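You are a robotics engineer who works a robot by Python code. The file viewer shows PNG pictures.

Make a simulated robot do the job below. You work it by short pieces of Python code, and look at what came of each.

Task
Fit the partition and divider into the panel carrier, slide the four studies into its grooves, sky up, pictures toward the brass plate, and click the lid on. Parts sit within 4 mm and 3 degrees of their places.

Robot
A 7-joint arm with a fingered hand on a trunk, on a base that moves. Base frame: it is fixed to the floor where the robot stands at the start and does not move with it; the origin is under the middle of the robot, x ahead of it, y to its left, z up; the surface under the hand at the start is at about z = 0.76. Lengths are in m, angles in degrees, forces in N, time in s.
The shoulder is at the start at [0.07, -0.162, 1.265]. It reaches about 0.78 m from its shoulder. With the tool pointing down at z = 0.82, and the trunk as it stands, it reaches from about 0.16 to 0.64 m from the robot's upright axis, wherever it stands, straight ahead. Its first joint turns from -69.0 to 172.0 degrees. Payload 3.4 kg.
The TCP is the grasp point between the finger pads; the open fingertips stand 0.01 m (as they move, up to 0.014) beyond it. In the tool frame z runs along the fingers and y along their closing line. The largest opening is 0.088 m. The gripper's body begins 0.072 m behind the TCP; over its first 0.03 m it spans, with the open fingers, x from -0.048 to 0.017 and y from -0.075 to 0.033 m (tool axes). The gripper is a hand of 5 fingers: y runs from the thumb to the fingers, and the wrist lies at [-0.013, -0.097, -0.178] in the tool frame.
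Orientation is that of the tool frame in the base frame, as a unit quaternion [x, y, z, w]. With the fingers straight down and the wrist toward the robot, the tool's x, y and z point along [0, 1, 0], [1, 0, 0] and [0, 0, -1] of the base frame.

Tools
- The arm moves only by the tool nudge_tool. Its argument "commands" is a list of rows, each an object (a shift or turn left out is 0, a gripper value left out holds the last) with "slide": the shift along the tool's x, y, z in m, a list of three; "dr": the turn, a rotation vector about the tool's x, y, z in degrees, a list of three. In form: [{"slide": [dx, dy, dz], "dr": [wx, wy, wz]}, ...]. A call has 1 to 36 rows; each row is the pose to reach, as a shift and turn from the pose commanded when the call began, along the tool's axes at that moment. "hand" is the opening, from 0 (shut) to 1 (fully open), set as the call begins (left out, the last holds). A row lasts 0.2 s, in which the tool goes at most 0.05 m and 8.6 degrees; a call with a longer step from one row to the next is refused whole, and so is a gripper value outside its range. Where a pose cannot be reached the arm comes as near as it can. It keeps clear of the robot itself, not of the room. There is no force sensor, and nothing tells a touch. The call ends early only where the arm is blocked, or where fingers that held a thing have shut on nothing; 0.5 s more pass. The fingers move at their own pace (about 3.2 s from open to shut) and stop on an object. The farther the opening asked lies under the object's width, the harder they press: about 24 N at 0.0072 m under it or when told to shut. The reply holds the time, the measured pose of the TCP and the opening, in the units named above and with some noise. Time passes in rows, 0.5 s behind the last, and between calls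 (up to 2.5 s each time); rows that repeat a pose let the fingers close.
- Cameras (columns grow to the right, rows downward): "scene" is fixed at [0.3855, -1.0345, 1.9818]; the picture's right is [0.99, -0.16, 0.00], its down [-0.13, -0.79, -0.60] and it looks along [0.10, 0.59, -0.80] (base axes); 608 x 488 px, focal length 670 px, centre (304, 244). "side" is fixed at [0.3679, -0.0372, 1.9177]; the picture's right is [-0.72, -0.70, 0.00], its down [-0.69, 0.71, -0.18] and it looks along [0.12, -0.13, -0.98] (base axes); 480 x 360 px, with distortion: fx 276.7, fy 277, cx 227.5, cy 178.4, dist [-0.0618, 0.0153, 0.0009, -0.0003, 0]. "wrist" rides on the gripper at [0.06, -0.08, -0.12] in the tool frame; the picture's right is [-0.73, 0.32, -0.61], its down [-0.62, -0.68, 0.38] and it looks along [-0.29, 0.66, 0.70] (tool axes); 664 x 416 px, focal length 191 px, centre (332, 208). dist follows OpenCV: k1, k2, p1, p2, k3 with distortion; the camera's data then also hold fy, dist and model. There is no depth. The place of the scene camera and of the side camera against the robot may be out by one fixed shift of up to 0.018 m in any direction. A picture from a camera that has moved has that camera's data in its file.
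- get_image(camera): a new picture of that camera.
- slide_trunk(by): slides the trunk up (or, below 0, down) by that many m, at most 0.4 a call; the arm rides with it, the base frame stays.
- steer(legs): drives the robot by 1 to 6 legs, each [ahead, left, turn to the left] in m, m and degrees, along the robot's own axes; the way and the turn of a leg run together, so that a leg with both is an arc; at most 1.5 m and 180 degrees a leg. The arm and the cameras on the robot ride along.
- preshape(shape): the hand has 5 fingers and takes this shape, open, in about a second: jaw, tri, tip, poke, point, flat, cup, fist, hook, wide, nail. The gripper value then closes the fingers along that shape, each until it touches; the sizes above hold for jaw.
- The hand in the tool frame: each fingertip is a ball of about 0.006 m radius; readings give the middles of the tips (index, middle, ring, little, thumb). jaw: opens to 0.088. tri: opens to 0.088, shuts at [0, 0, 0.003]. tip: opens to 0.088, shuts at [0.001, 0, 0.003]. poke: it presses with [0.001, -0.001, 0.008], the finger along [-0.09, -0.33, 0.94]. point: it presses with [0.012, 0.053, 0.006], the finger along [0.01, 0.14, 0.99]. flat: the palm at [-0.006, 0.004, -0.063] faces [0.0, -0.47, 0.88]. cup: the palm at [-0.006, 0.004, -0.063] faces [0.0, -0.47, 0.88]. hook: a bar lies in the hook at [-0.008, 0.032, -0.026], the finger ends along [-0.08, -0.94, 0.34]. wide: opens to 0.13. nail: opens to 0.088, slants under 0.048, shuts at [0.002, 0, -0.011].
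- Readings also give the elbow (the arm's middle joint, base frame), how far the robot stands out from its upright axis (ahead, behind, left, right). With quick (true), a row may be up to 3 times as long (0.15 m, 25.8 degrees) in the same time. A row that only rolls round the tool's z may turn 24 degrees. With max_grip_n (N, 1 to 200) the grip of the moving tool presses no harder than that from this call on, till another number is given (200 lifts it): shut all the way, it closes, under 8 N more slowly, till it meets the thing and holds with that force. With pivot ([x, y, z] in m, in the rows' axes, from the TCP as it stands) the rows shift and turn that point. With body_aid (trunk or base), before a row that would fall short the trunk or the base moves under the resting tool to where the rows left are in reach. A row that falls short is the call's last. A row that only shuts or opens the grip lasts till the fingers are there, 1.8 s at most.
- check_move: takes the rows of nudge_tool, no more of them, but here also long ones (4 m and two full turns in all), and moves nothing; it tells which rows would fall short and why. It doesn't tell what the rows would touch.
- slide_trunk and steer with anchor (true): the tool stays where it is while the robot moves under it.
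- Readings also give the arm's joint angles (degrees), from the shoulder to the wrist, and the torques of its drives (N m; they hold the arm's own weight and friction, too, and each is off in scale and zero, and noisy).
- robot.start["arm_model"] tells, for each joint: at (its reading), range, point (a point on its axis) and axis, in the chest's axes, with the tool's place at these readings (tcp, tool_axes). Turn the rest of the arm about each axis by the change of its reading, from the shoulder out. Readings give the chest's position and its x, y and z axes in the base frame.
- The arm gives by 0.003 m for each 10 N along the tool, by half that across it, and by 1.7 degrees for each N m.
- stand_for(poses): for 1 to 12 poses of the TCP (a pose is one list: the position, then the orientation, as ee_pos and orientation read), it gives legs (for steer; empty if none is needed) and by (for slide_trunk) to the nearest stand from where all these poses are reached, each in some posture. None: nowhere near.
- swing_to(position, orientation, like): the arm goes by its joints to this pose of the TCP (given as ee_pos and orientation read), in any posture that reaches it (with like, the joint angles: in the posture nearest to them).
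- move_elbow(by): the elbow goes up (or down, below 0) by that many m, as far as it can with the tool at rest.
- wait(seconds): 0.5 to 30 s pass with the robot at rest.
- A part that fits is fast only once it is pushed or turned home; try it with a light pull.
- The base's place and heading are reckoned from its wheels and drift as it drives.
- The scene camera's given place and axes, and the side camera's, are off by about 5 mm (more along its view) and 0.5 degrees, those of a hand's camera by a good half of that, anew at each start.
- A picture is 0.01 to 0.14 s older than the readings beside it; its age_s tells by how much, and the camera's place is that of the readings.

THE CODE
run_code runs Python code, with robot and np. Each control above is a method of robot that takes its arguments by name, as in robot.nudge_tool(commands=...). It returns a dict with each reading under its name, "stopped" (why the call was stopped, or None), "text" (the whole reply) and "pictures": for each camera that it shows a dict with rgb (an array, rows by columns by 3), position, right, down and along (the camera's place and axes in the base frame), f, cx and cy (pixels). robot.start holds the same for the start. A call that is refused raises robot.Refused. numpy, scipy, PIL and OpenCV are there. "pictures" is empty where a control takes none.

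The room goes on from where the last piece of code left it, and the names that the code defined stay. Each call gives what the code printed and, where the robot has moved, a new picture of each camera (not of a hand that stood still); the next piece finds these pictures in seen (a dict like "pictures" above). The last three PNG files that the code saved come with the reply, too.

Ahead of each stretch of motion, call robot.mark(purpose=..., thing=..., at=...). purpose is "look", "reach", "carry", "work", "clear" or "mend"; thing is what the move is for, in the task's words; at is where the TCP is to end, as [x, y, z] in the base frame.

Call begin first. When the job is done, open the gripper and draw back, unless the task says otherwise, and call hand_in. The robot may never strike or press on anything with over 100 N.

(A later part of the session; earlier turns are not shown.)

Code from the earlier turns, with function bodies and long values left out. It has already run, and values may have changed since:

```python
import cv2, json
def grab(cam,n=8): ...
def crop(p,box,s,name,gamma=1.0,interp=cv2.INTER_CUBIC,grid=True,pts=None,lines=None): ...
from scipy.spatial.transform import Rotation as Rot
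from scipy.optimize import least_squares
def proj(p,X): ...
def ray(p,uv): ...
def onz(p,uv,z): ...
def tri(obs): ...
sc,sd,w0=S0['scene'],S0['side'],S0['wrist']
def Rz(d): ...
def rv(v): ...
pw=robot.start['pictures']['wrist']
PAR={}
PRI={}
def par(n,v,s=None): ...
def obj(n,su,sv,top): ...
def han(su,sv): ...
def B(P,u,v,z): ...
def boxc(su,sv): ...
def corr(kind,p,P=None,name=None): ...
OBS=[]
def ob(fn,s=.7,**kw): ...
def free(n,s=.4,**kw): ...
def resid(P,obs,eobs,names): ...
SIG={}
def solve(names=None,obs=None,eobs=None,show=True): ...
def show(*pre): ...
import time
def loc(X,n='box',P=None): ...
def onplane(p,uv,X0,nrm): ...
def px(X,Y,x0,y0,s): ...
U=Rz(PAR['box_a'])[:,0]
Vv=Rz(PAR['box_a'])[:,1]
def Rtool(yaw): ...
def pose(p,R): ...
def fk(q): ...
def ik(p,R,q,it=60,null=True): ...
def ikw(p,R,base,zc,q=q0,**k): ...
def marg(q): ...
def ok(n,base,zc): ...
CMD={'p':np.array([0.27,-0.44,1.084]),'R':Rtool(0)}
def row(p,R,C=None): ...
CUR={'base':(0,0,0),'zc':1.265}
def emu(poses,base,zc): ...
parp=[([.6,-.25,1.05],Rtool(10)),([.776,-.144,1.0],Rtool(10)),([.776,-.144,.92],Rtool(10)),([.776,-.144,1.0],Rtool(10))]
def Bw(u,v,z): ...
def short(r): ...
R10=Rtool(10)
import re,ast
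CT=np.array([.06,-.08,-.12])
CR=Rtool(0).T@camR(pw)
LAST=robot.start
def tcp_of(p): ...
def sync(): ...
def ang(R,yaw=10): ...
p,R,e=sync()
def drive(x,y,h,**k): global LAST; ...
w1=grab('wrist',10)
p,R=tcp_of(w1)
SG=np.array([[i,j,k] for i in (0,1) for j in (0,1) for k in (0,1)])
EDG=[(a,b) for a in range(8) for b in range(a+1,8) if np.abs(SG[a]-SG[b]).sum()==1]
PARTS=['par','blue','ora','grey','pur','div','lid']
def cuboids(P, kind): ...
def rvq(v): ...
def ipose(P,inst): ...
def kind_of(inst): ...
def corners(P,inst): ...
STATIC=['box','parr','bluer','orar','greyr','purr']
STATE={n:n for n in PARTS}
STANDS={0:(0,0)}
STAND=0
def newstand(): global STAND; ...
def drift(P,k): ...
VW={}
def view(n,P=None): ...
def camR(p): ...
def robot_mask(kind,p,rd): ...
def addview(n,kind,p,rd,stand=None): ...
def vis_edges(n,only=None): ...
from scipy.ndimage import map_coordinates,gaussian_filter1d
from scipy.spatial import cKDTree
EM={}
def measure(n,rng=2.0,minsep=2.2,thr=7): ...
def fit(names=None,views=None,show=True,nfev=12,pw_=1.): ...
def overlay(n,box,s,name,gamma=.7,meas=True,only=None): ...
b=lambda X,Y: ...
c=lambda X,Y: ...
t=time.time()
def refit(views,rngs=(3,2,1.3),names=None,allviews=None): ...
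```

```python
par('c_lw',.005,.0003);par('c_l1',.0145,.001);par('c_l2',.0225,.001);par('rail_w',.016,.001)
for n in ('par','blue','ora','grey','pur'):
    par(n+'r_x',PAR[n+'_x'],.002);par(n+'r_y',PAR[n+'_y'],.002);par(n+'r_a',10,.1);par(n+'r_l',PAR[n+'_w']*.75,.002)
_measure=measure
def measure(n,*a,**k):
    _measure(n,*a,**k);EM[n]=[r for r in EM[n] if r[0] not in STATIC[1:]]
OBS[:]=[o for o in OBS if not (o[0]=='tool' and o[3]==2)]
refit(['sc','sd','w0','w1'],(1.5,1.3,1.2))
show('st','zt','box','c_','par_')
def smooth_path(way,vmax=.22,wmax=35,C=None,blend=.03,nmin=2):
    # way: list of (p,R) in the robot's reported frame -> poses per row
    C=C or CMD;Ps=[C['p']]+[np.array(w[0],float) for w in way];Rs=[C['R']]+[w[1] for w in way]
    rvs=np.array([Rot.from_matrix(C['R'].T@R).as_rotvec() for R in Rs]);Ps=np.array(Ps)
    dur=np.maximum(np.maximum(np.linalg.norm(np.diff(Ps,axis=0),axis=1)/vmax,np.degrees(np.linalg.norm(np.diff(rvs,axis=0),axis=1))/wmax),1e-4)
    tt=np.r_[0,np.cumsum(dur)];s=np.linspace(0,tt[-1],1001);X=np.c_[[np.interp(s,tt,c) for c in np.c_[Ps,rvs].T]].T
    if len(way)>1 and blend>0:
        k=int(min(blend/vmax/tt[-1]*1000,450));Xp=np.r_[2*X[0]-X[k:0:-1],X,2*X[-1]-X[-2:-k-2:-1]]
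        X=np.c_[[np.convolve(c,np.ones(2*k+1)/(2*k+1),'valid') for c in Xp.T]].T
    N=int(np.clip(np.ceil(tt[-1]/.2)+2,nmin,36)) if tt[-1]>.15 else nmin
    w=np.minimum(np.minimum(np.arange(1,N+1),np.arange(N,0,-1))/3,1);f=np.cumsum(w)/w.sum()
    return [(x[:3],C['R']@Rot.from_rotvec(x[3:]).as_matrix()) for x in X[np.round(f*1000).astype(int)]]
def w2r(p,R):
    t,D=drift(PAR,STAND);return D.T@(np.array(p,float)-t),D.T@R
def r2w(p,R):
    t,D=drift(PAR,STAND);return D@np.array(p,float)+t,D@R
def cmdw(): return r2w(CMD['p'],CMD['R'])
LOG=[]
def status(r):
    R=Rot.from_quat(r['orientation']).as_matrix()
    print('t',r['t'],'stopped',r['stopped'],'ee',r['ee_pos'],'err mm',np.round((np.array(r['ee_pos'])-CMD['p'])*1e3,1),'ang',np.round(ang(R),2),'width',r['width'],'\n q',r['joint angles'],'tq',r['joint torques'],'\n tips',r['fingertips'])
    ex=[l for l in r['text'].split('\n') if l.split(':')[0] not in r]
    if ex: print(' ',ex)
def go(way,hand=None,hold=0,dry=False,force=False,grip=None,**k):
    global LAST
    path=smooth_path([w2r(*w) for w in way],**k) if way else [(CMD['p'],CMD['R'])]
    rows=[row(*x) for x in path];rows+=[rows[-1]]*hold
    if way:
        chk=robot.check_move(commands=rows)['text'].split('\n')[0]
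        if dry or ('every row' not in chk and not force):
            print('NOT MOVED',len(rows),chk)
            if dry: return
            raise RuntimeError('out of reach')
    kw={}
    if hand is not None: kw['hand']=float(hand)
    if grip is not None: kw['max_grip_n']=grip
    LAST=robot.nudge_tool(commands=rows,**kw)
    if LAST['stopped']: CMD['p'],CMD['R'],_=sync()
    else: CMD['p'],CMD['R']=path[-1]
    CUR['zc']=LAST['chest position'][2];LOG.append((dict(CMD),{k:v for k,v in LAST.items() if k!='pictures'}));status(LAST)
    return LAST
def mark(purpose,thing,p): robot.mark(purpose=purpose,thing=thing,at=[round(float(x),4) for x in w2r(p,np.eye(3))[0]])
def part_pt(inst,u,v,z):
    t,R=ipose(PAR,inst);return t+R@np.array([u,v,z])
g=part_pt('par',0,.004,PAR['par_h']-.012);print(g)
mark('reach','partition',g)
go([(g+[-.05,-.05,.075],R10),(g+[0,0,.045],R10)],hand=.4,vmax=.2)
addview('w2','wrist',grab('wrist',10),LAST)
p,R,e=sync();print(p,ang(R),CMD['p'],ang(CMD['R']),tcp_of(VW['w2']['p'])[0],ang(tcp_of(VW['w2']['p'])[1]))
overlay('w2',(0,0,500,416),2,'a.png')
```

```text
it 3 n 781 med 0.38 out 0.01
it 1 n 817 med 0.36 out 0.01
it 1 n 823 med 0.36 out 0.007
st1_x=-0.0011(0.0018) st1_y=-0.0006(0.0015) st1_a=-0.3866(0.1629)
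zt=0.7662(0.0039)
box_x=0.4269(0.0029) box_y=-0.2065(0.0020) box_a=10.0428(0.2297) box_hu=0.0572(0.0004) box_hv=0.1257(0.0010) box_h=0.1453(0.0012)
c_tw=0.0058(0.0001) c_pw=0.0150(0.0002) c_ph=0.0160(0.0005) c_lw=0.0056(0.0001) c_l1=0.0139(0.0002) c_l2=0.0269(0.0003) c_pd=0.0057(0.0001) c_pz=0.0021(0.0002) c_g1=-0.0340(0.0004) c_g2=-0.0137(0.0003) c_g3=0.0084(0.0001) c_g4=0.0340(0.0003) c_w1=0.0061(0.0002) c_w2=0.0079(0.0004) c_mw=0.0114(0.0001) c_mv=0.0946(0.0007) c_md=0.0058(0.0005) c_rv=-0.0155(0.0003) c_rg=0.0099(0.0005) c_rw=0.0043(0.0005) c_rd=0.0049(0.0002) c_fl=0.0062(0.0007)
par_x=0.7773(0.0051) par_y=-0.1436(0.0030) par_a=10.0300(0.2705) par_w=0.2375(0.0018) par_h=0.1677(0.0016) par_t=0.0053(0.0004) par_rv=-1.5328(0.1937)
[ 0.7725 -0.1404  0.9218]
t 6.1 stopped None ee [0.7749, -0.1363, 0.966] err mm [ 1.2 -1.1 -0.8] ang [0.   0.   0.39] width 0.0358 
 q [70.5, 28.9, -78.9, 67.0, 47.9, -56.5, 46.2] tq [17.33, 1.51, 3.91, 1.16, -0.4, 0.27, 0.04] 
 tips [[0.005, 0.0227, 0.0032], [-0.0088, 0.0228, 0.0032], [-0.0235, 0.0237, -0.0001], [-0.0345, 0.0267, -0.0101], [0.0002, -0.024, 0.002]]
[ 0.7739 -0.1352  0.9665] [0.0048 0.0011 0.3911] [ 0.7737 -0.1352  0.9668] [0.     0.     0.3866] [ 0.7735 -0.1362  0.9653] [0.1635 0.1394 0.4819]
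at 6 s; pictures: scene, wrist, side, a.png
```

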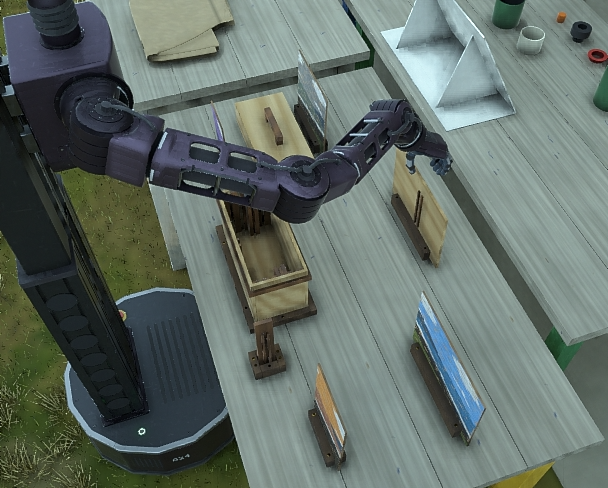

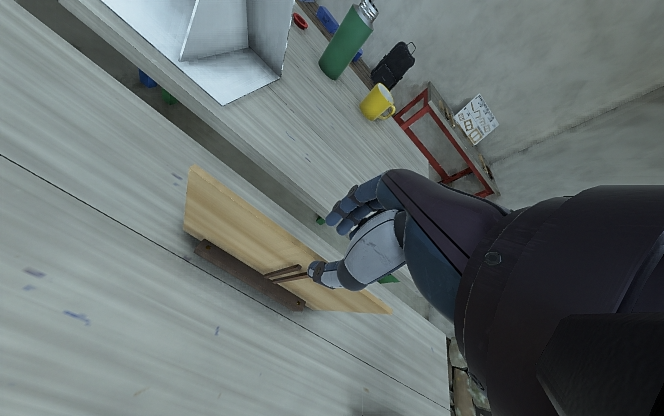

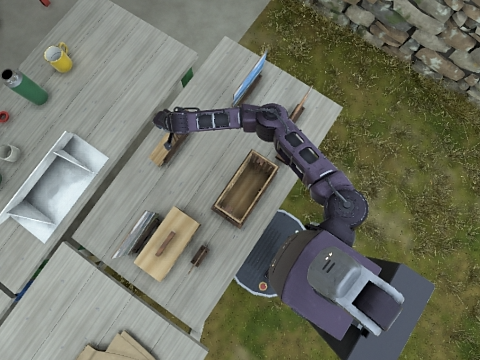

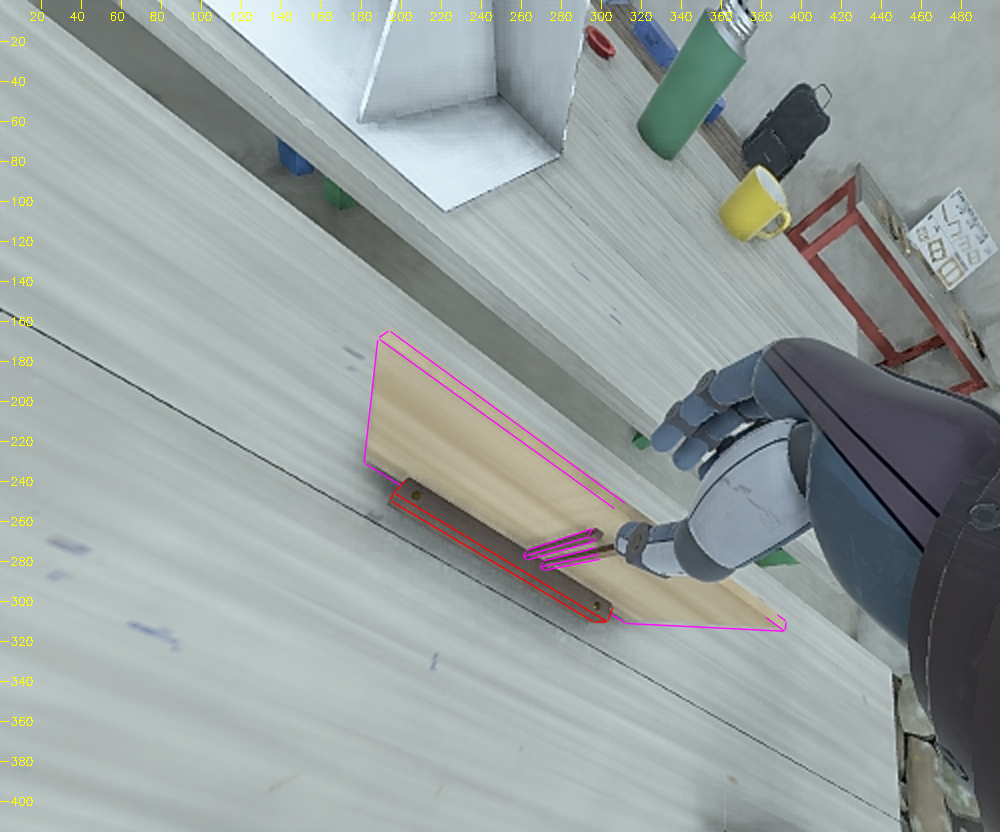

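```python
def blob(n,uv,r=3):
    im=VW[n]['im'];g=im[...,2].copy();u,v=int(round(uv[0])),int(round(uv[1]))
    for k in range(2):
        p=g[v-r:v+r+1,u-r:u+r+1];w=np.clip(np.median(p)-p-6,0,None);yy,xx=np.mgrid[-r:r+1,-r:r+1];c=(u+(w*xx).sum()/w.sum(),v+(w*yy).sum()/w.sum());u,v=int(round(c[0])),int(round(c[1]))
    return c
print(blob('w2',(207.6,247.3)),blob('w2',(298.5,302.5)))
free('p1',w2=blob('w2',(207.6,247.3)));free('p2',w2=blob('w2',(298.5,302.5)))
refit(['w2'],(3,2));refit(['sc','sd','w0','w1','w2'],(1.3,1.2))
show('scene','wrist','st','zt','box','par_','pr_','w2')
overlay('w2',(170,150,410,330),5,'a.png');crop(VW['w2']['p'],(445,85,510,150),14,'b.png',1.)
```

```text
(np.float64(207.56521739130434), np.float64(247.02898550724638)) (np.float64(298.36805555555554), np.float64(302.1388888888889))
it 1 n 860 med 0.36 out 0.013
it 1 n 863 med 0.36 out 0.008
it 1 n 870 med 0.37 out 0.01
it 1 n 871 med 0.37 out 0.008
scene_tx=0.0063(0.0033) scene_rx=-0.2625(0.0701) scene_ty=0.0075(0.0024) scene_ry=-0.3550(0.1191) scene_tz=0.0053(0.0027) scene_rz=-0.0629(0.1409)
wrist_tx=-0.0011(0.0007) wrist_rx=-0.2308(0.1078) wrist_ty=-0.0007(0.0007) wrist_ry=-0.1550(0.0961) wrist_tz=-0.0012(0.0027) wrist_rz=0.1060(0.1131)
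st1_x=-0.0006(0.0013) st1_y=-0.0009(0.0012) st1_a=-0.3881(0.1403)
zt=0.7643(0.0022)
box_x=0.4278(0.0022) box_y=-0.2060(0.0015) box_a=10.0336(0.1691) box_hu=0.0574(0.0002) box_hv=0.1261(0.0003) box_h=0.1462(0.0006)
par_x=0.7798(0.0026) par_y=-0.1430(0.0021) par_a=10.0428(0.2125) par_w=0.2381(0.0007) par_h=0.1694(0.0009) par_t=0.0054(0.0002) par_rv=-1.9102(0.1407)
pr_v=-0.0148(0.0004) pr_g=0.0102(0.0005) pr_z0=0.0300(0.0050) pr_z1=0.1254(0.0016)
w2_dx=0.0000(0.0007) w2_ex=-0.0784(0.1046) w2_dy=0.0000(0.0007) w2_ey=-0.0452(0.1017) w2_dz=0.0003(0.0006) w2_ez=-0.0240(0.0992)
at 6 s; pictures: a.png, b.png
```

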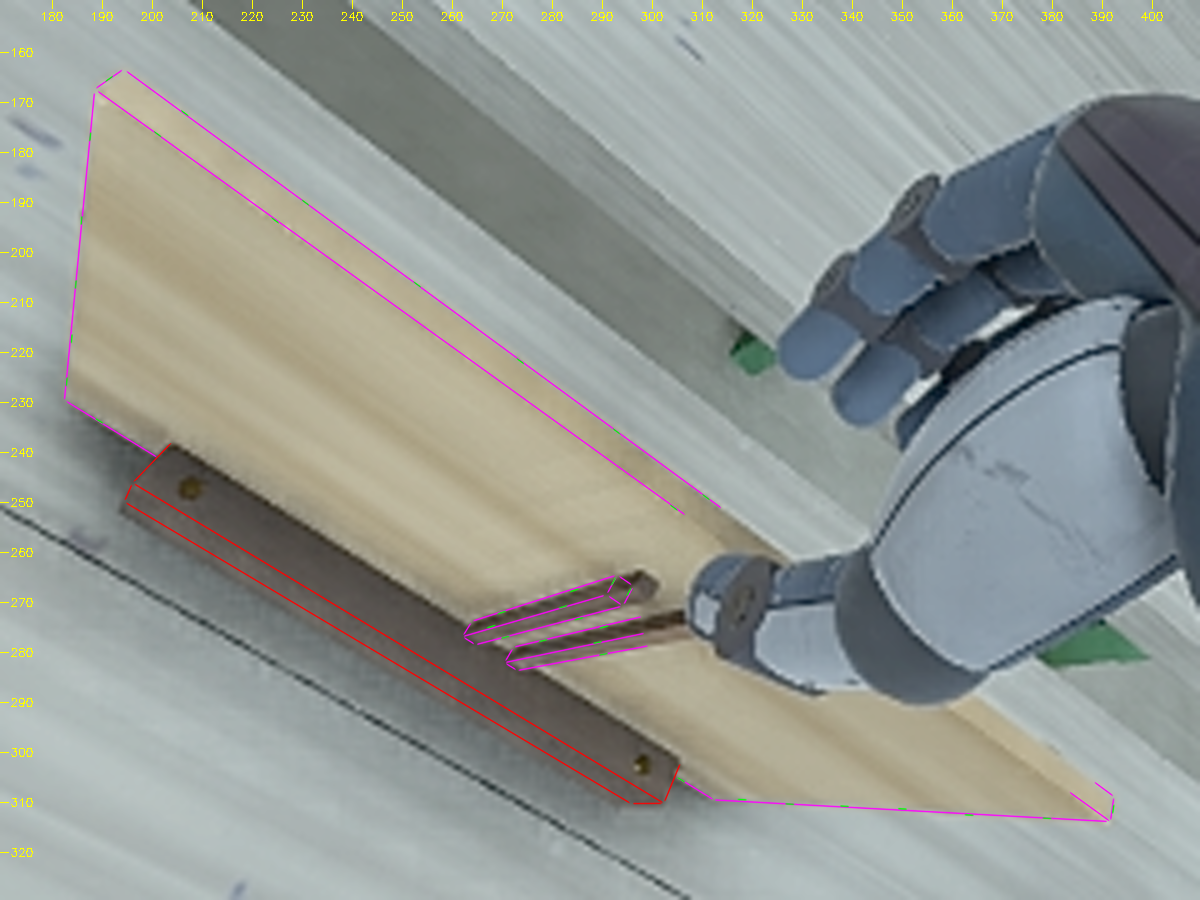

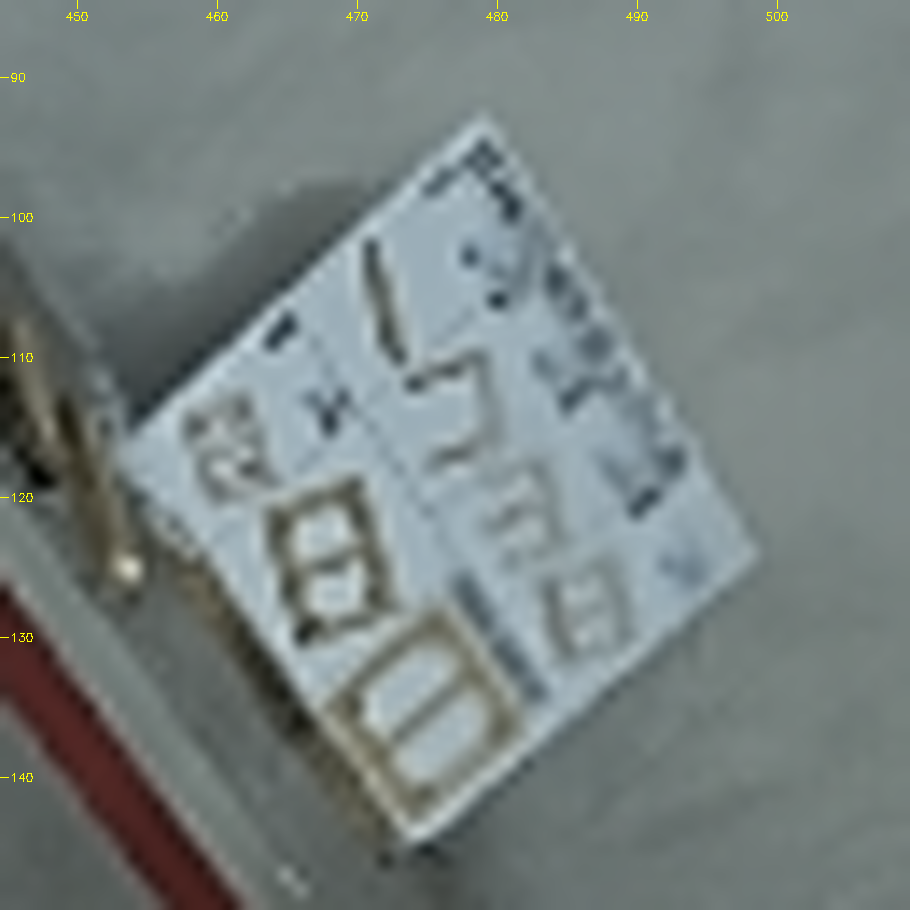

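```python
par('pr_z1',.135,.001)
g=part_pt('par',0,.003,0)-U*.0015;g[2]=PAR['zt']+PAR['par_h']-.012;print(g)
mark('reach','partition',g)
go([(g,R10)],vmax=.1)
go(None,hand=0,hold=2)
addview('w3','wrist',grab('wrist',10),LAST)
overlay('w3',(120,90,420,330),4,'a.png')
```

```text
[ 0.7778 -0.1403  0.9217]
t 7.6 stopped None ee [0.7784, -0.1359, 0.9216] err mm [-0.1 -1.1 -0.1] ang [0.   0.   0.39] width 0.0358 
 q [66.5, 25.6, -79.0, 59.5, 46.0, -50.6, 44.8] tq [17.49, 0.86, 3.54, 1.26, -0.38, 0.29, 0.07] 
 tips [[0.005, 0.0227, 0.0032], [-0.0088, 0.0228, 0.0032], [-0.0235, 0.0237, -0.0001], [-0.0345, 0.0267, -0.0101], [0.0002, -0.024, 0.002]]
t 9.8 stopped None ee [0.7783, -0.136, 0.9213] err mm [-0.2 -1.2 -0.4] ang [0.   0.   0.71] width 0.001 
 q [66.5, 25.7, -79.1, 59.6, 46.1, -50.4, 44.4] tq [18.79, 1.14, 4.27, 1.03, -0.1, 0.55, 0.13] 
 tips [[0.0049, 0.003, 0.0032], [-0.0058, 0.0035, 0.0018], [-0.0229, 0.003, -0.0002], [-0.0358, 0.0017, -0.0097], [0.0004, -0.0095, 0.0017]]
at 10 s; pictures: scene, wrist, side, a.png
```

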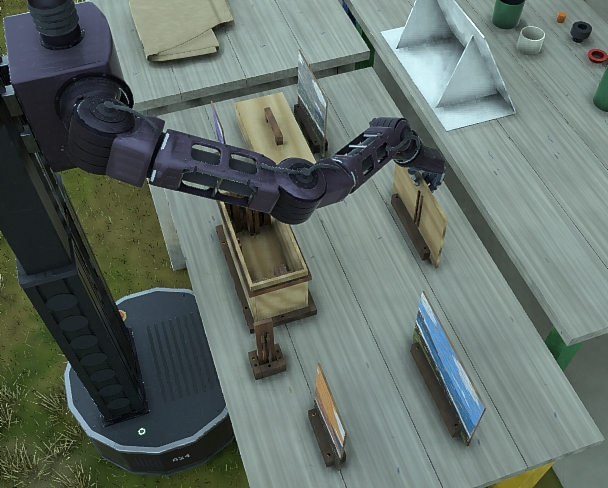

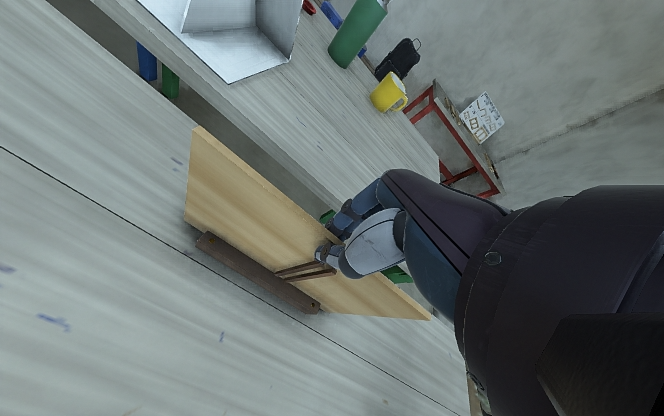

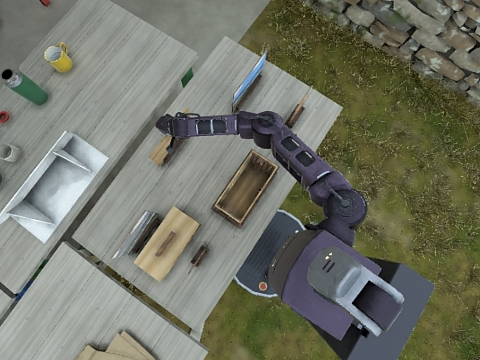

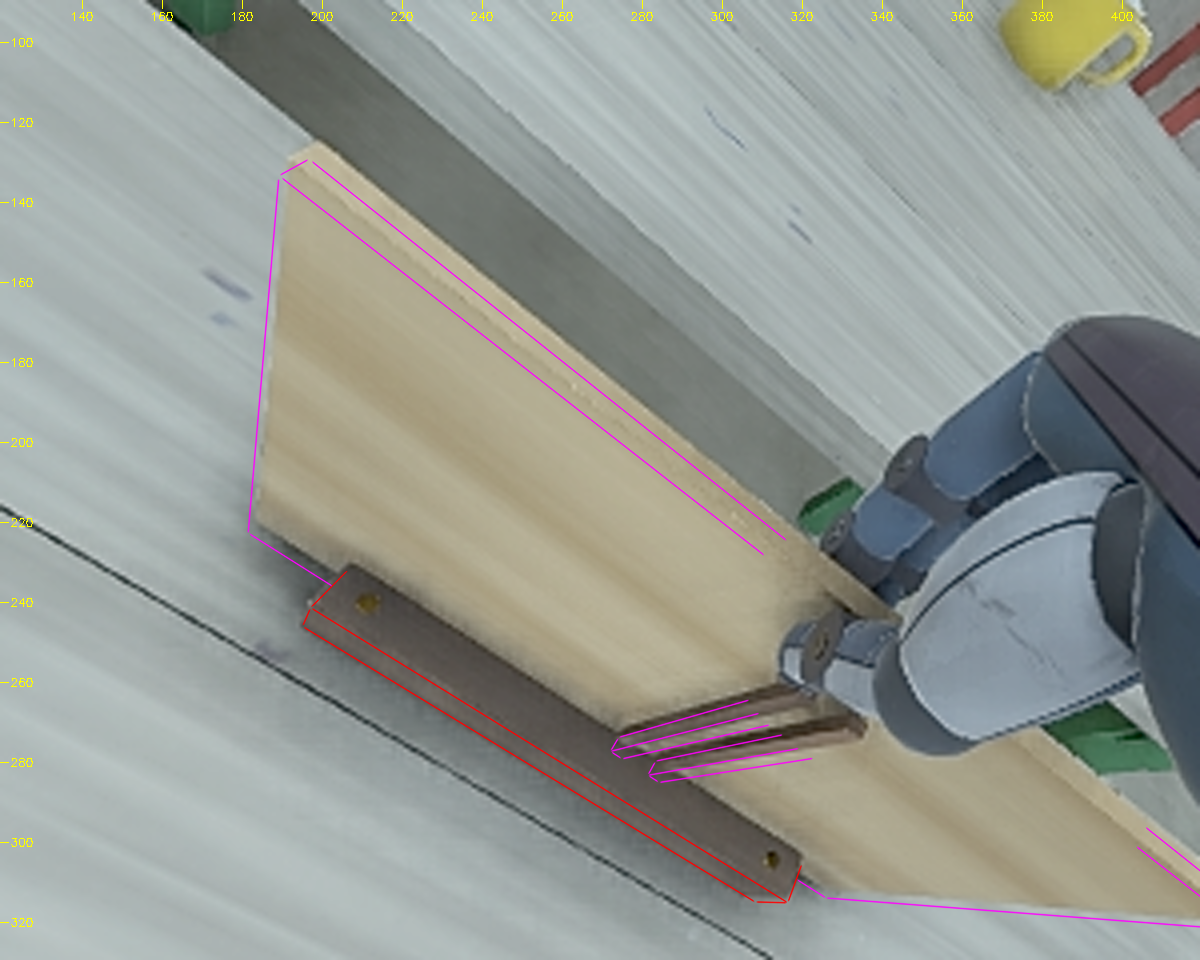

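```python
VW['w3']['insts'].remove('par');free('p1',w3=blob('w3',(211.5,240.3)));free('p2',w3=blob('w3',(312.5,304.4)))
tgt=Bw(PAR['c_g2']+.003,.003,1.11)
mark('carry','partition',Bw(PAR['c_g2']+.003,.003,.927))
go([(g+[0,0,.07],R10),(tgt+U*.183,R10)],vmax=.16,blend=.025)
b=CUR['base'];drive(b[0]-.183*np.cos(np.radians(b[2])),b[1]-.183*np.sin(np.radians(b[2])),b[2])
newstand()
NV=[4]
def newinst(kind,t,R,sp=.01,sr=5):
    inst=f'{kind}.{NV[0]}';a=np.degrees(np.arctan2(R[1,0],R[0,0]));r=np.degrees(Rot.from_matrix(Rz(a).T@R).as_rotvec())
    for k,v,s in (('x',t[0],sp),('y',t[1],sp),('z',t[2]-PAR['zt'],sp),('a',a,sr),('ru',r[0],sr),('rv',r[1],sr)): par(f'{inst}_{k}',v,s)
    STATE[kind]=inst;return inst
HOLD={'kind':'par','t':R10.T@(np.array([0,0,-(PAR['par_h']-.012)])-Vv*.003-U*.003),'R':R10.T@Rz(10)}
def snap(held=True,cams=('wrist','scene','side')):
    inst=None
    if held and HOLD:
        p,R=cmdw();inst=newinst(HOLD['kind'],p+R@HOLD['t'],R@HOLD['R'])
    ns=[]
    for c in cams:
        n={'wrist':'w','scene':'sc','side':'sd'}[c]+str(NV[0]);addview(n,c,grab(c,10 if c=='wrist' else 3),LAST);ns.append(n)
    VW[ns[0]]['cmd']=dict(CMD);NV[0]+=1
    return inst,ns
inst,ns=snap()
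overlay(ns[0],(100,90,440,380),3,'a.png');overlay(ns[1],(190,110,340,340),5,'b.png')
```

```text
t 12.6 stopped None ee [0.5968, -0.1684, 1.1107] err mm [-1.   0.3  0.7] ang [ 0.07 -0.09  0.23] width 0.0 
 q [105.3, 52.4, -103.1, 125.9, 60.4, -74.4, 79.4] tq [13.54, -1.08, 5.18, -0.99, -0.56, 0.07, -0.01] 
 tips [[0.0055, 0.004, 0.0033], [-0.0079, 0.0012, 0.0027], [-0.0228, 0.0001, -0.0012], [-0.0355, -0.0012, -0.0105], [0.0023, -0.009, 0.0015]]
t: 14.8
ee_pos: [0.4166, -0.2039, 1.1106]
orientation: [0.641, 0.767, 0.001, -0.001]
width: 0.0003
shape: jaw
fingertips: [[0.0055, 0.004, 0.0033], [-0.0091, 0.0016, 0.0024], [-0.0232, 0.0001, -0.0001], [-0.0355, -0.0012, -0.0105], [0.0023, -0.009, 0.0015]]
joint angles: [105.3, 52.4, -103.1, 125.7, 60.5, -74.3, 79.1]
joint torques: [13.18, -0.88, 4.88, -0.86, -0.64, 0.15, 0.02]
elbow: [0.2581, -0.484, 1.3144]
trunk travel left (down, up): [-0.75, 0.19]
robot x, y, heading: [-0.0809, -0.1514, 10.3]
stands out: [0.519, 0.261, 0.261, 0.458]
chest position: [-0.0794, -0.1515, 1.2639]
chest axes: [[0.9842, 0.1769, -0.0012], [-0.1769, 0.9842, 0.0018], [0.0015, -0.0016, 1.0]] 
cmd [ 0.4169 -0.2021  1.1102] [ 0.0253 -0.0603  0.1954] 0.000867172584412268
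at 15 s; pictures: scene, wrist, side, a.png, b.png
```

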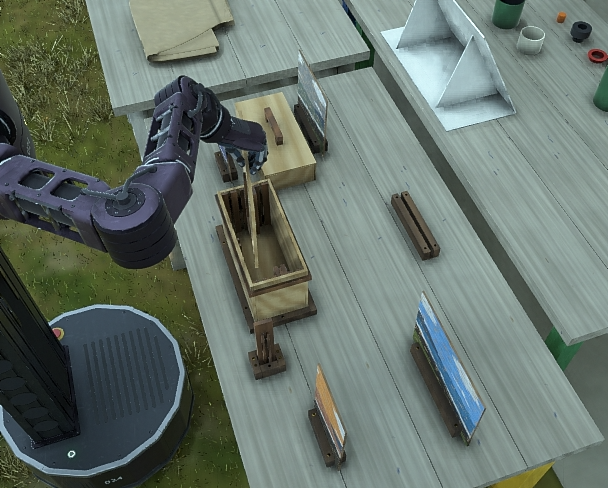

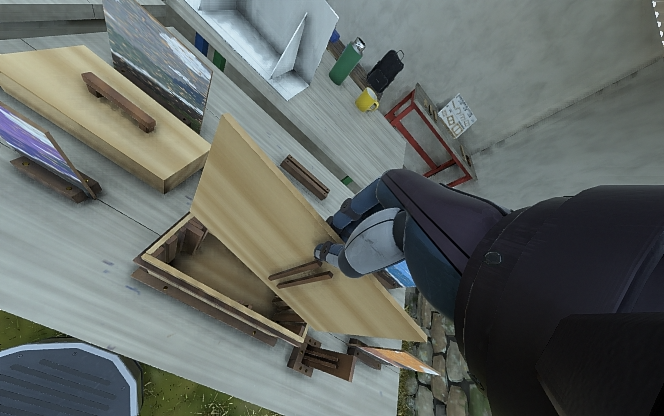

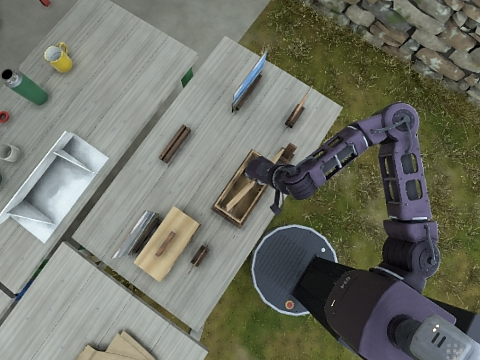

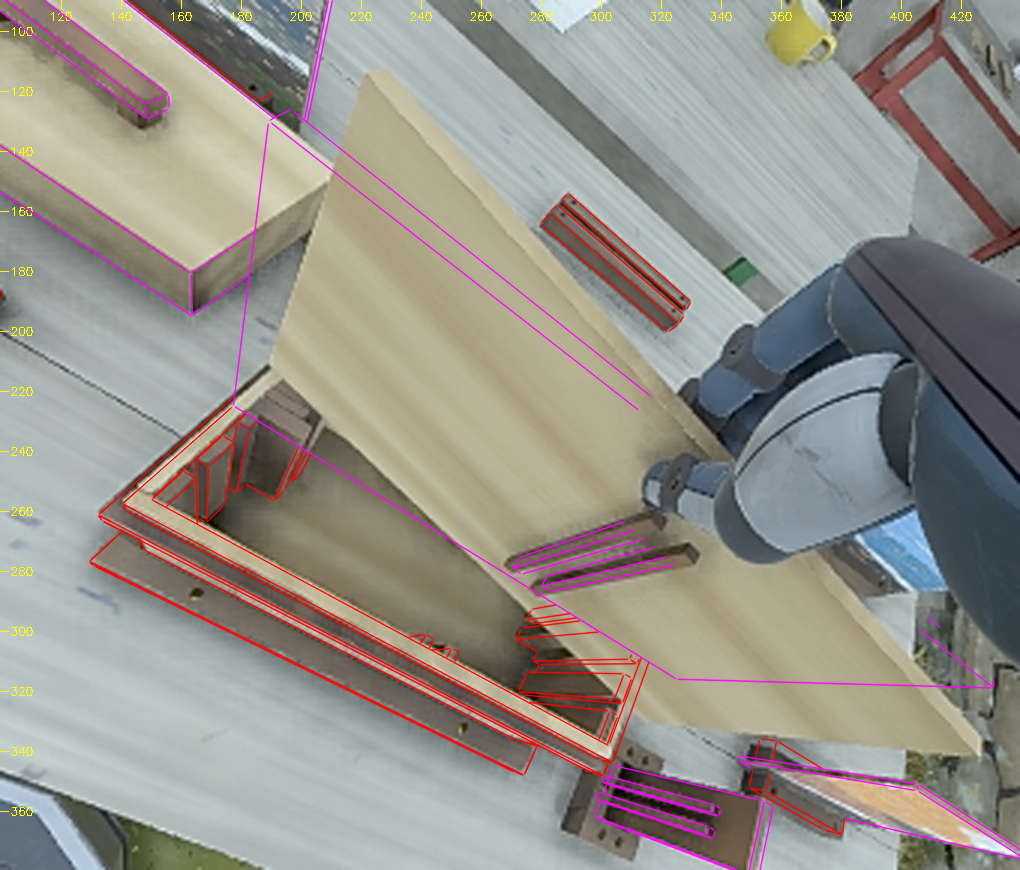

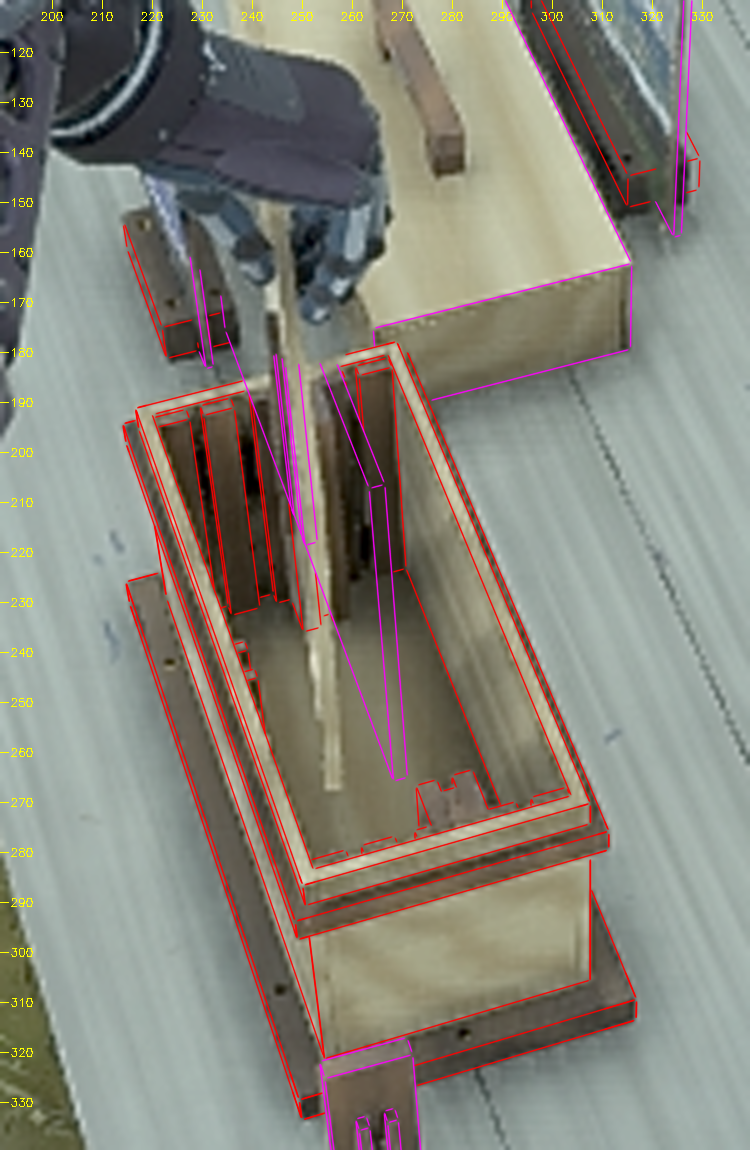

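```python
def cn(inst,su,sv,top):
    k=kind_of(inst)
    def f(P):
        t,R=ipose(P,inst);return t+R@np.array([su*P[k+'_t']/2,sv*P[k+'_w']/2,top*P[k+'_h']])
    return f
def names_of(*pre): return [n for n in PAR if n.startswith(tuple(p+'_' for p in pre))]
def init_pts(inst,obs):
    n0=len(OBS)
    for (su,sv,top),v,uv in obs: ob(cn(inst,su,sv,top),1.5,**{v:uv})
    nm=names_of(inst)
    def f(x):
        P=dict(PAR);P.update(zip(nm,x));return np.concatenate([(proj(view(o[0]),o[1](P))[0]-o[2])/o[3] for o in OBS[n0:]]+[[(P[n]-PRI[n][0])/PRI[n][1] for n in nm]])
    s=least_squares(f,[PAR[n] for n in nm],x_scale='jac');del OBS[n0:]
    for n,x in zip(nm,s.x): par(n,x,PRI[n][1])
    print('init res',np.round(s.fun*1.5,1))
a=lambda X,Y:px(X,Y,100,90,3)
init_pts(inst,[((-1,1,1),'w4',a(364,73)),((1,1,1),'w4',a(386,68)),((-1,1,0),'w4',a(270,363)),((-1,-1,1),'w4',a(981,756)),((-1,-1,0),'w4',a(651,723)),((0,-1,0),'sc4',px(334,790,190,110,5))])
free('s1',w4=blob('w4',a(196,593)));free('s2',w4=blob('w4',a(463,728)))
refit(ns,(3,2),names_of(inst,'st2','w4'),ns)
refit(ns,(1.5,1.2))
def rel(inst):
    t,R=ipose(PAR,inst);Rb=Rz(PAR['box_a']);k=kind_of(inst)
    print(inst,'in box: bottom mid mm',np.round(loc(t)*1e3,1),'rot',np.round(np.degrees(Rot.from_matrix(Rb.T@R).as_rotvec()),2),'sig',np.round([SIG.get(f'{inst}_{k}',0)*s for k,s in (('x',1e3),('y',1e3),('z',1e3),('ru',1),('rv',1),('a',1))],2))
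    ends=((0,1),(0,-1)) if k!='div' else ((1,0),(-1,0))
    print('   bottom ends',*[np.round(loc(cn(inst,*e,0)(PAR))*1e3,1) for e in ends],' top ends',*[np.round(loc(cn(inst,*e,1)(PAR))*1e3,1) for e in ends])
def sethold(inst):
    p,R=cmdw();t,Rp=ipose(PAR,inst);HOLD.update(kind=kind_of(inst),t=R.T@(t-p),R=R.T@Rp)
    print('   hold t',np.round(HOLD['t']*1e3,1),'rot',np.round(np.degrees(Rot.from_matrix(Rtool(0)@HOLD['R']).as_rotvec()),2))
rel(inst);sethold(inst)
show('scene','wrist','st','zt','box','c_','par_','pr_','w4','pur_','grey_','lid','han')
overlay(ns[0],(100,90,440,380),4,'a.png');overlay(ns[1],(205,140,320,300),7,'b.png');overlay(ns[0],(0,0,230,220),5,'c.png')
```

```text
init res [ 0.2  0.1 -0.2  0.1  0.1  0.4  0.4 -0.  -0.8 -0.2  0.5 -0.7 -0.3  0.5 -0.  -3.2  0.3  0.4]
it 1 n 365 med 0.51 out 0.123
it 1 n 365 med 0.46 out 0.025
it 1 n 1240 med 0.34 out 0.012
it 1 n 1237 med 0.35 out 0.01
par.4 in box: bottom mid mm [-17.4   1.8 189.7] rot [  1.55   1.06 -10.55] sig [2.1  1.46 0.6  0.1  0.09 0.17]
   bottom ends [  4.4 119.  192.7] [ -39.3 -115.4  186.7]  top ends [  7.1 114.1 363.1] [ -36.6 -120.3  357.1]
   hold t [  1.3  -4.2 157.8] rot [  1.52   1.12 -10.41]
scene_tx=0.0063(0.0030) scene_rx=-0.2308(0.0549) scene_ty=0.0085(0.0022) scene_ry=-0.3239(0.1045) scene_tz=0.0039(0.0024) scene_rz=-0.0390(0.1327)
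wrist_tx=-0.0012(0.0007) wrist_rx=-0.2330(0.0974) wrist_ty=-0.0007(0.0007) wrist_ry=-0.1284(0.0856) wrist_tz=-0.0012(0.0026) wrist_rz=0.1321(0.1023)
st1_x=-0.0003(0.0012) st1_y=-0.0010(0.0012) st1_a=-0.4002(0.1369) st2_x=-0.0014(0.0013) st2_y=-0.0026(0.0016) st2_a=-0.3229(0.1606)
zt=0.7627(0.0020)
box_x=0.4284(0.0021) box_y=-0.2056(0.0015) box_a=10.0076(0.1613) box_hu=0.0576(0.0001) box_hv=0.1264(0.0003) box_h=0.1468(0.0005)
c_tw=0.0058(0.0001) c_pw=0.0150(0.0001) c_ph=0.0169(0.0004) c_lw=0.0056(0.0001) c_l1=0.0140(0.0002) c_l2=0.0270(0.0002) c_pd=0.0057(0.0001) c_pz=0.0021(0.0002) c_g1=-0.0341(0.0002) c_g2=-0.0137(0.0002) c_g3=0.0085(0.0001) c_g4=0.0341(0.0002) c_w1=0.0061(0.0002) c_w2=0.0079(0.0003) c_mw=0.0115(0.0001) c_mv=0.0951(0.0002) c_md=0.0058(0.0005) c_rv=-0.0151(0.0002) c_rg=0.0097(0.0004) c_rw=0.0049(0.0002) c_rd=0.0050(0.0001) c_fl=0.0071(0.0006)
par_x=0.7814(0.0024) par_y=-0.1427(0.0020) par_a=9.9999(0.2053) par_w=0.2385(0.0006) par_h=0.1705(0.0007) par_t=0.0057(0.0001) par_rv=-2.0170(0.1308)
pr_v=-0.0144(0.0002) pr_g=0.0098(0.0002) pr_z0=0.0341(0.0018) pr_z1=0.1340(0.0009)
w4_dx=-0.0000(0.0007) w4_ex=0.0322(0.0924) w4_dy=-0.0000(0.0007) w4_ey=0.0355(0.0834) w4_dz=0.0009(0.0004) w4_ez=-0.0012(0.0965)
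pur_x=0.3718(0.0025) pur_y=0.1079(0.0024) pur_a=10.5543(0.3924) pur_w=0.1005(0.0017) pur_h=0.1800(0.0020) pur_t=0.0038(0.0002) pur_rv=-0.1657(0.1414)
grey_x=0.6011(0.0028) grey_y=0.2092(0.0022) grey_a=10.6538(0.3335) grey_w=0.2022(0.0014) grey_h=0.1800(0.0017) grey_t=0.0042(0.0009) grey_rv=1.3024(0.2498)
lid_x=0.4993(0.0026) lid_y=0.1591(0.0019) lid_a=9.9153(0.1729) lid_t=0.1270(0.0003) lid_w=0.2648(0.0007) lid_h=0.0600(0.0004)
han_t=0.0143(0.0003) han_w=0.1072(0.0006) han_h=0.0916(0.0005) han_b=0.0141(0.0006)
at 15 s; pictures: a.png, b.png, c.png
```

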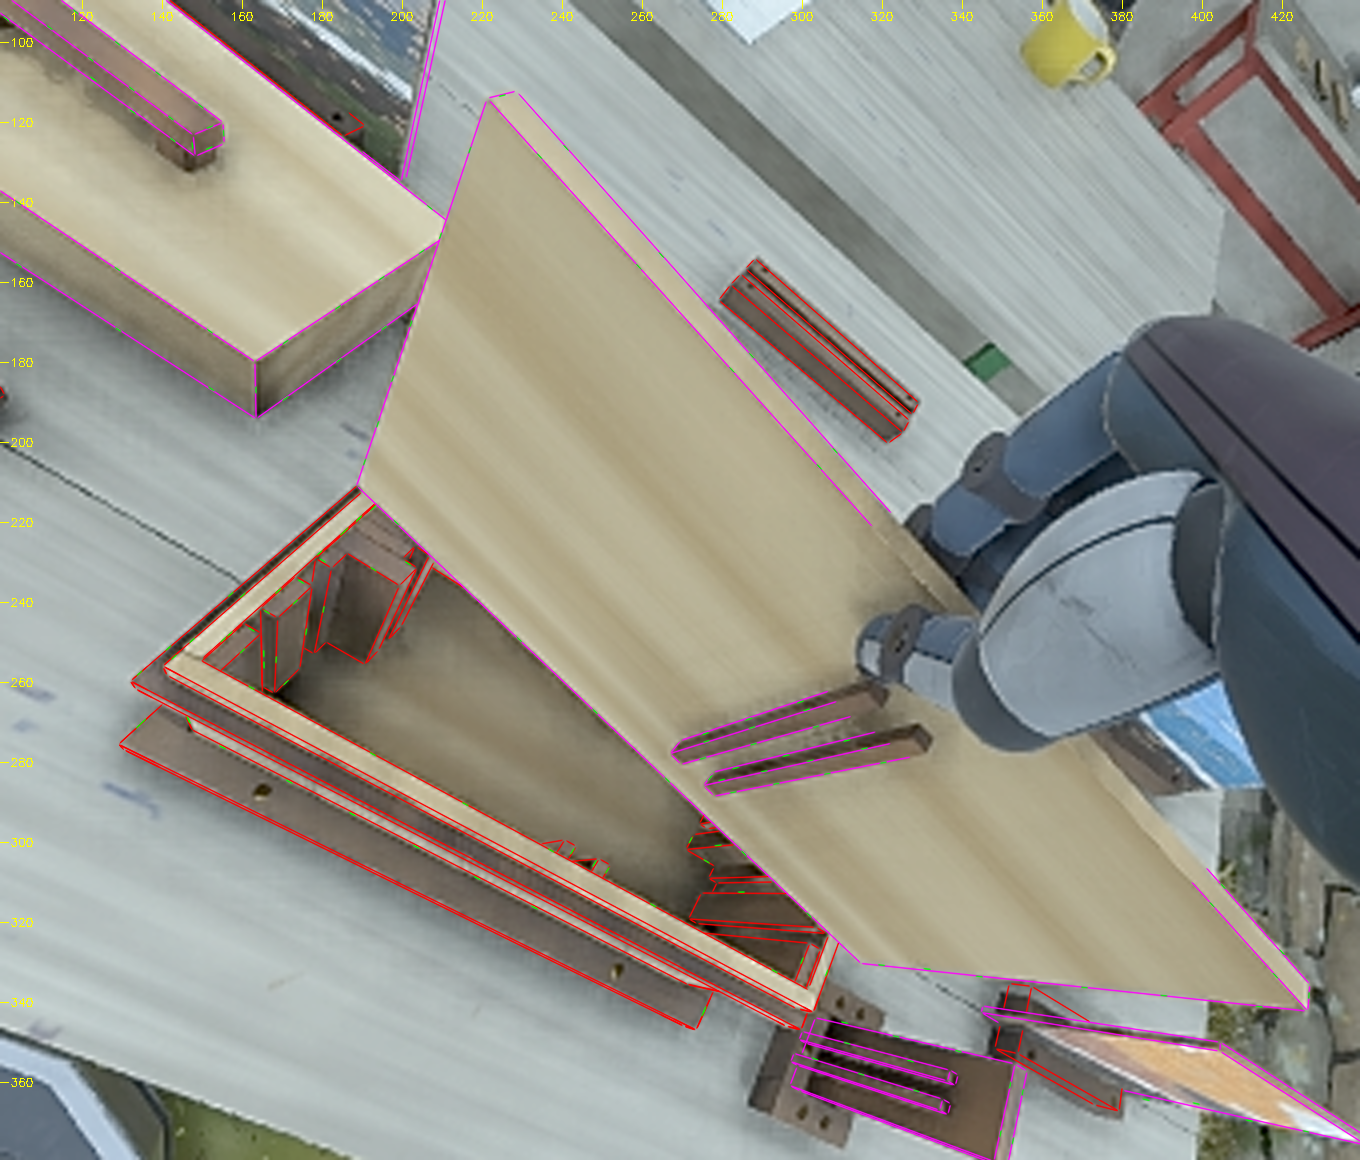

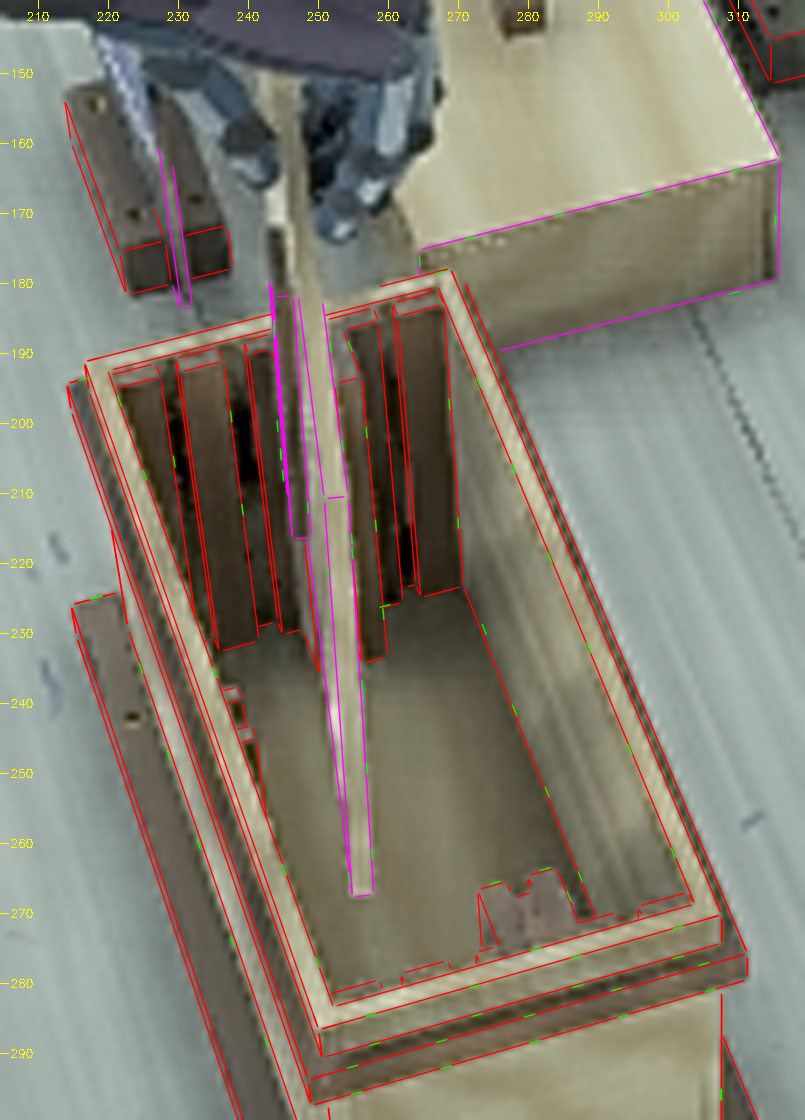

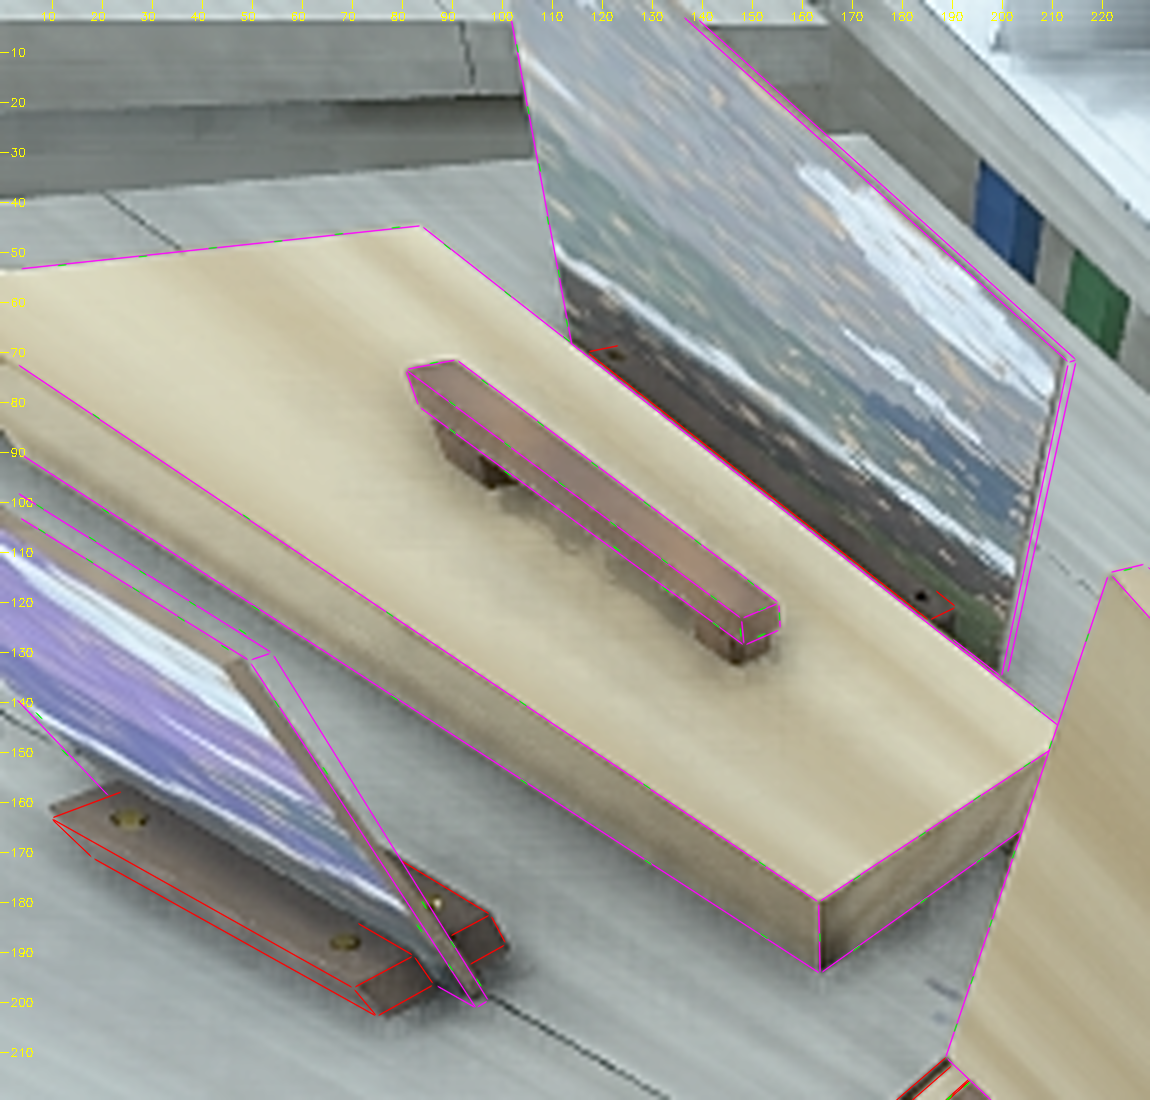

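```python
ob(obj('pur',-1,-1,1),.4,w4=px(224,663,0,0,5));ob(obj('pur',1,-1,1),.4,w4=px(247,654,0,0,5));ob(obj('pur',-1,-1,0),.6,w4=px(472,1003,0,0,5))
EM['w4']=[r for r in EM['w4'] if r[0]!='pur'];fit(names_of('pur'));measure('w4',1.3)
def slot(kind):
    iv=PAR['box_hv']-PAR['c_tw'];iu=PAR['box_hu']-PAR['c_tw']
    return {'par':(PAR['c_g2'],0),'blue':(PAR['c_g4'],0),'grey':(PAR['c_g3'],0),'lid':(0,0),
     'div':((-iu+PAR['c_g2']-PAR['par_t']/2)/2,PAR['c_rv']),'ora':(PAR['c_g1'],(iv+PAR['c_rv']+PAR['div_w']/2)/2),'pur':(PAR['c_g1'],(-iv+PAR['c_rv']-PAR['div_w']/2)/2)}[kind]
def tool_for(z,du=0,dv=0,rot=(0,0,0)):
    u,v=slot(HOLD['kind']);Rp=Rz(PAR['box_a'])@rv(rot);R=Rp@HOLD['R'].T
    return B(PAR,u+du,v+dv,z)-R@HOLD['t'],R
def look(full=False,rngs=(3,2,1.3)):
    inst,ns=snap()
    refit(ns,rngs,names_of(inst,ns[0]),ns)
    if full: refit(ns,(1.2,))
    rel(inst);sethold(inst);print('   slot',np.round(np.array(slot(HOLD['kind']))*1e3,1));return inst,ns
mark('carry','partition',tool_for(PAR['c_fl'])[0])
go([tool_for(PAR['box_h']+.007)],vmax=.08,wmax=12)
inst,ns=look(True)
overlay(ns[0],(130,100,440,380),4,'a.png');overlay(ns[1],(205,160,320,300),8,'b.png')
```

```text
it 1 n 1224 med 0.35 out 0.011
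t 16.8 stopped None ee [0.4163, -0.2001, 1.0726] err mm [-0.7 -1.1 -1.7] ang [-1.38 -0.86 10.94] width 0.0 
 q [103.8, 53.5, -109.6, 125.9, 54.7, -64.1, 72.1] tq [13.4, -0.43, 5.2, -0.6, -0.62, 0.14, 0.02] 
 tips [[0.0066, 0.004, 0.0042], [-0.0096, 0.0035, 0.0027], [-0.0227, 0.0006, 0.0007], [-0.0343, -0.0009, -0.0107], [0.0008, -0.0092, 0.0022]]
it 2 n 379 med 0.48 out 0.161
it 1 n 378 med 0.39 out 0.05
it 1 n 370 med 0.39 out 0.016
it 1 n 1615 med 0.35 out 0.009
par.5 in box: bottom mid mm [-16.    1.5 153.1] rot [0.88 0.37 0.58] sig [1.97 1.4  0.52 0.09 0.08 0.17]
   bottom ends [-17.2 120.7 154.9] [ -14.8 -117.7  151.3]  top ends [-16.1 118.1 325.5] [ -13.7 -120.3  321.9]
   hold t [  3.3  -6.1 158.7] rot [ 2.43  1.4  -9.81]
   slot [-13.5   0. ]
at 17 s; pictures: scene, wrist, side, a.png, b.png
```

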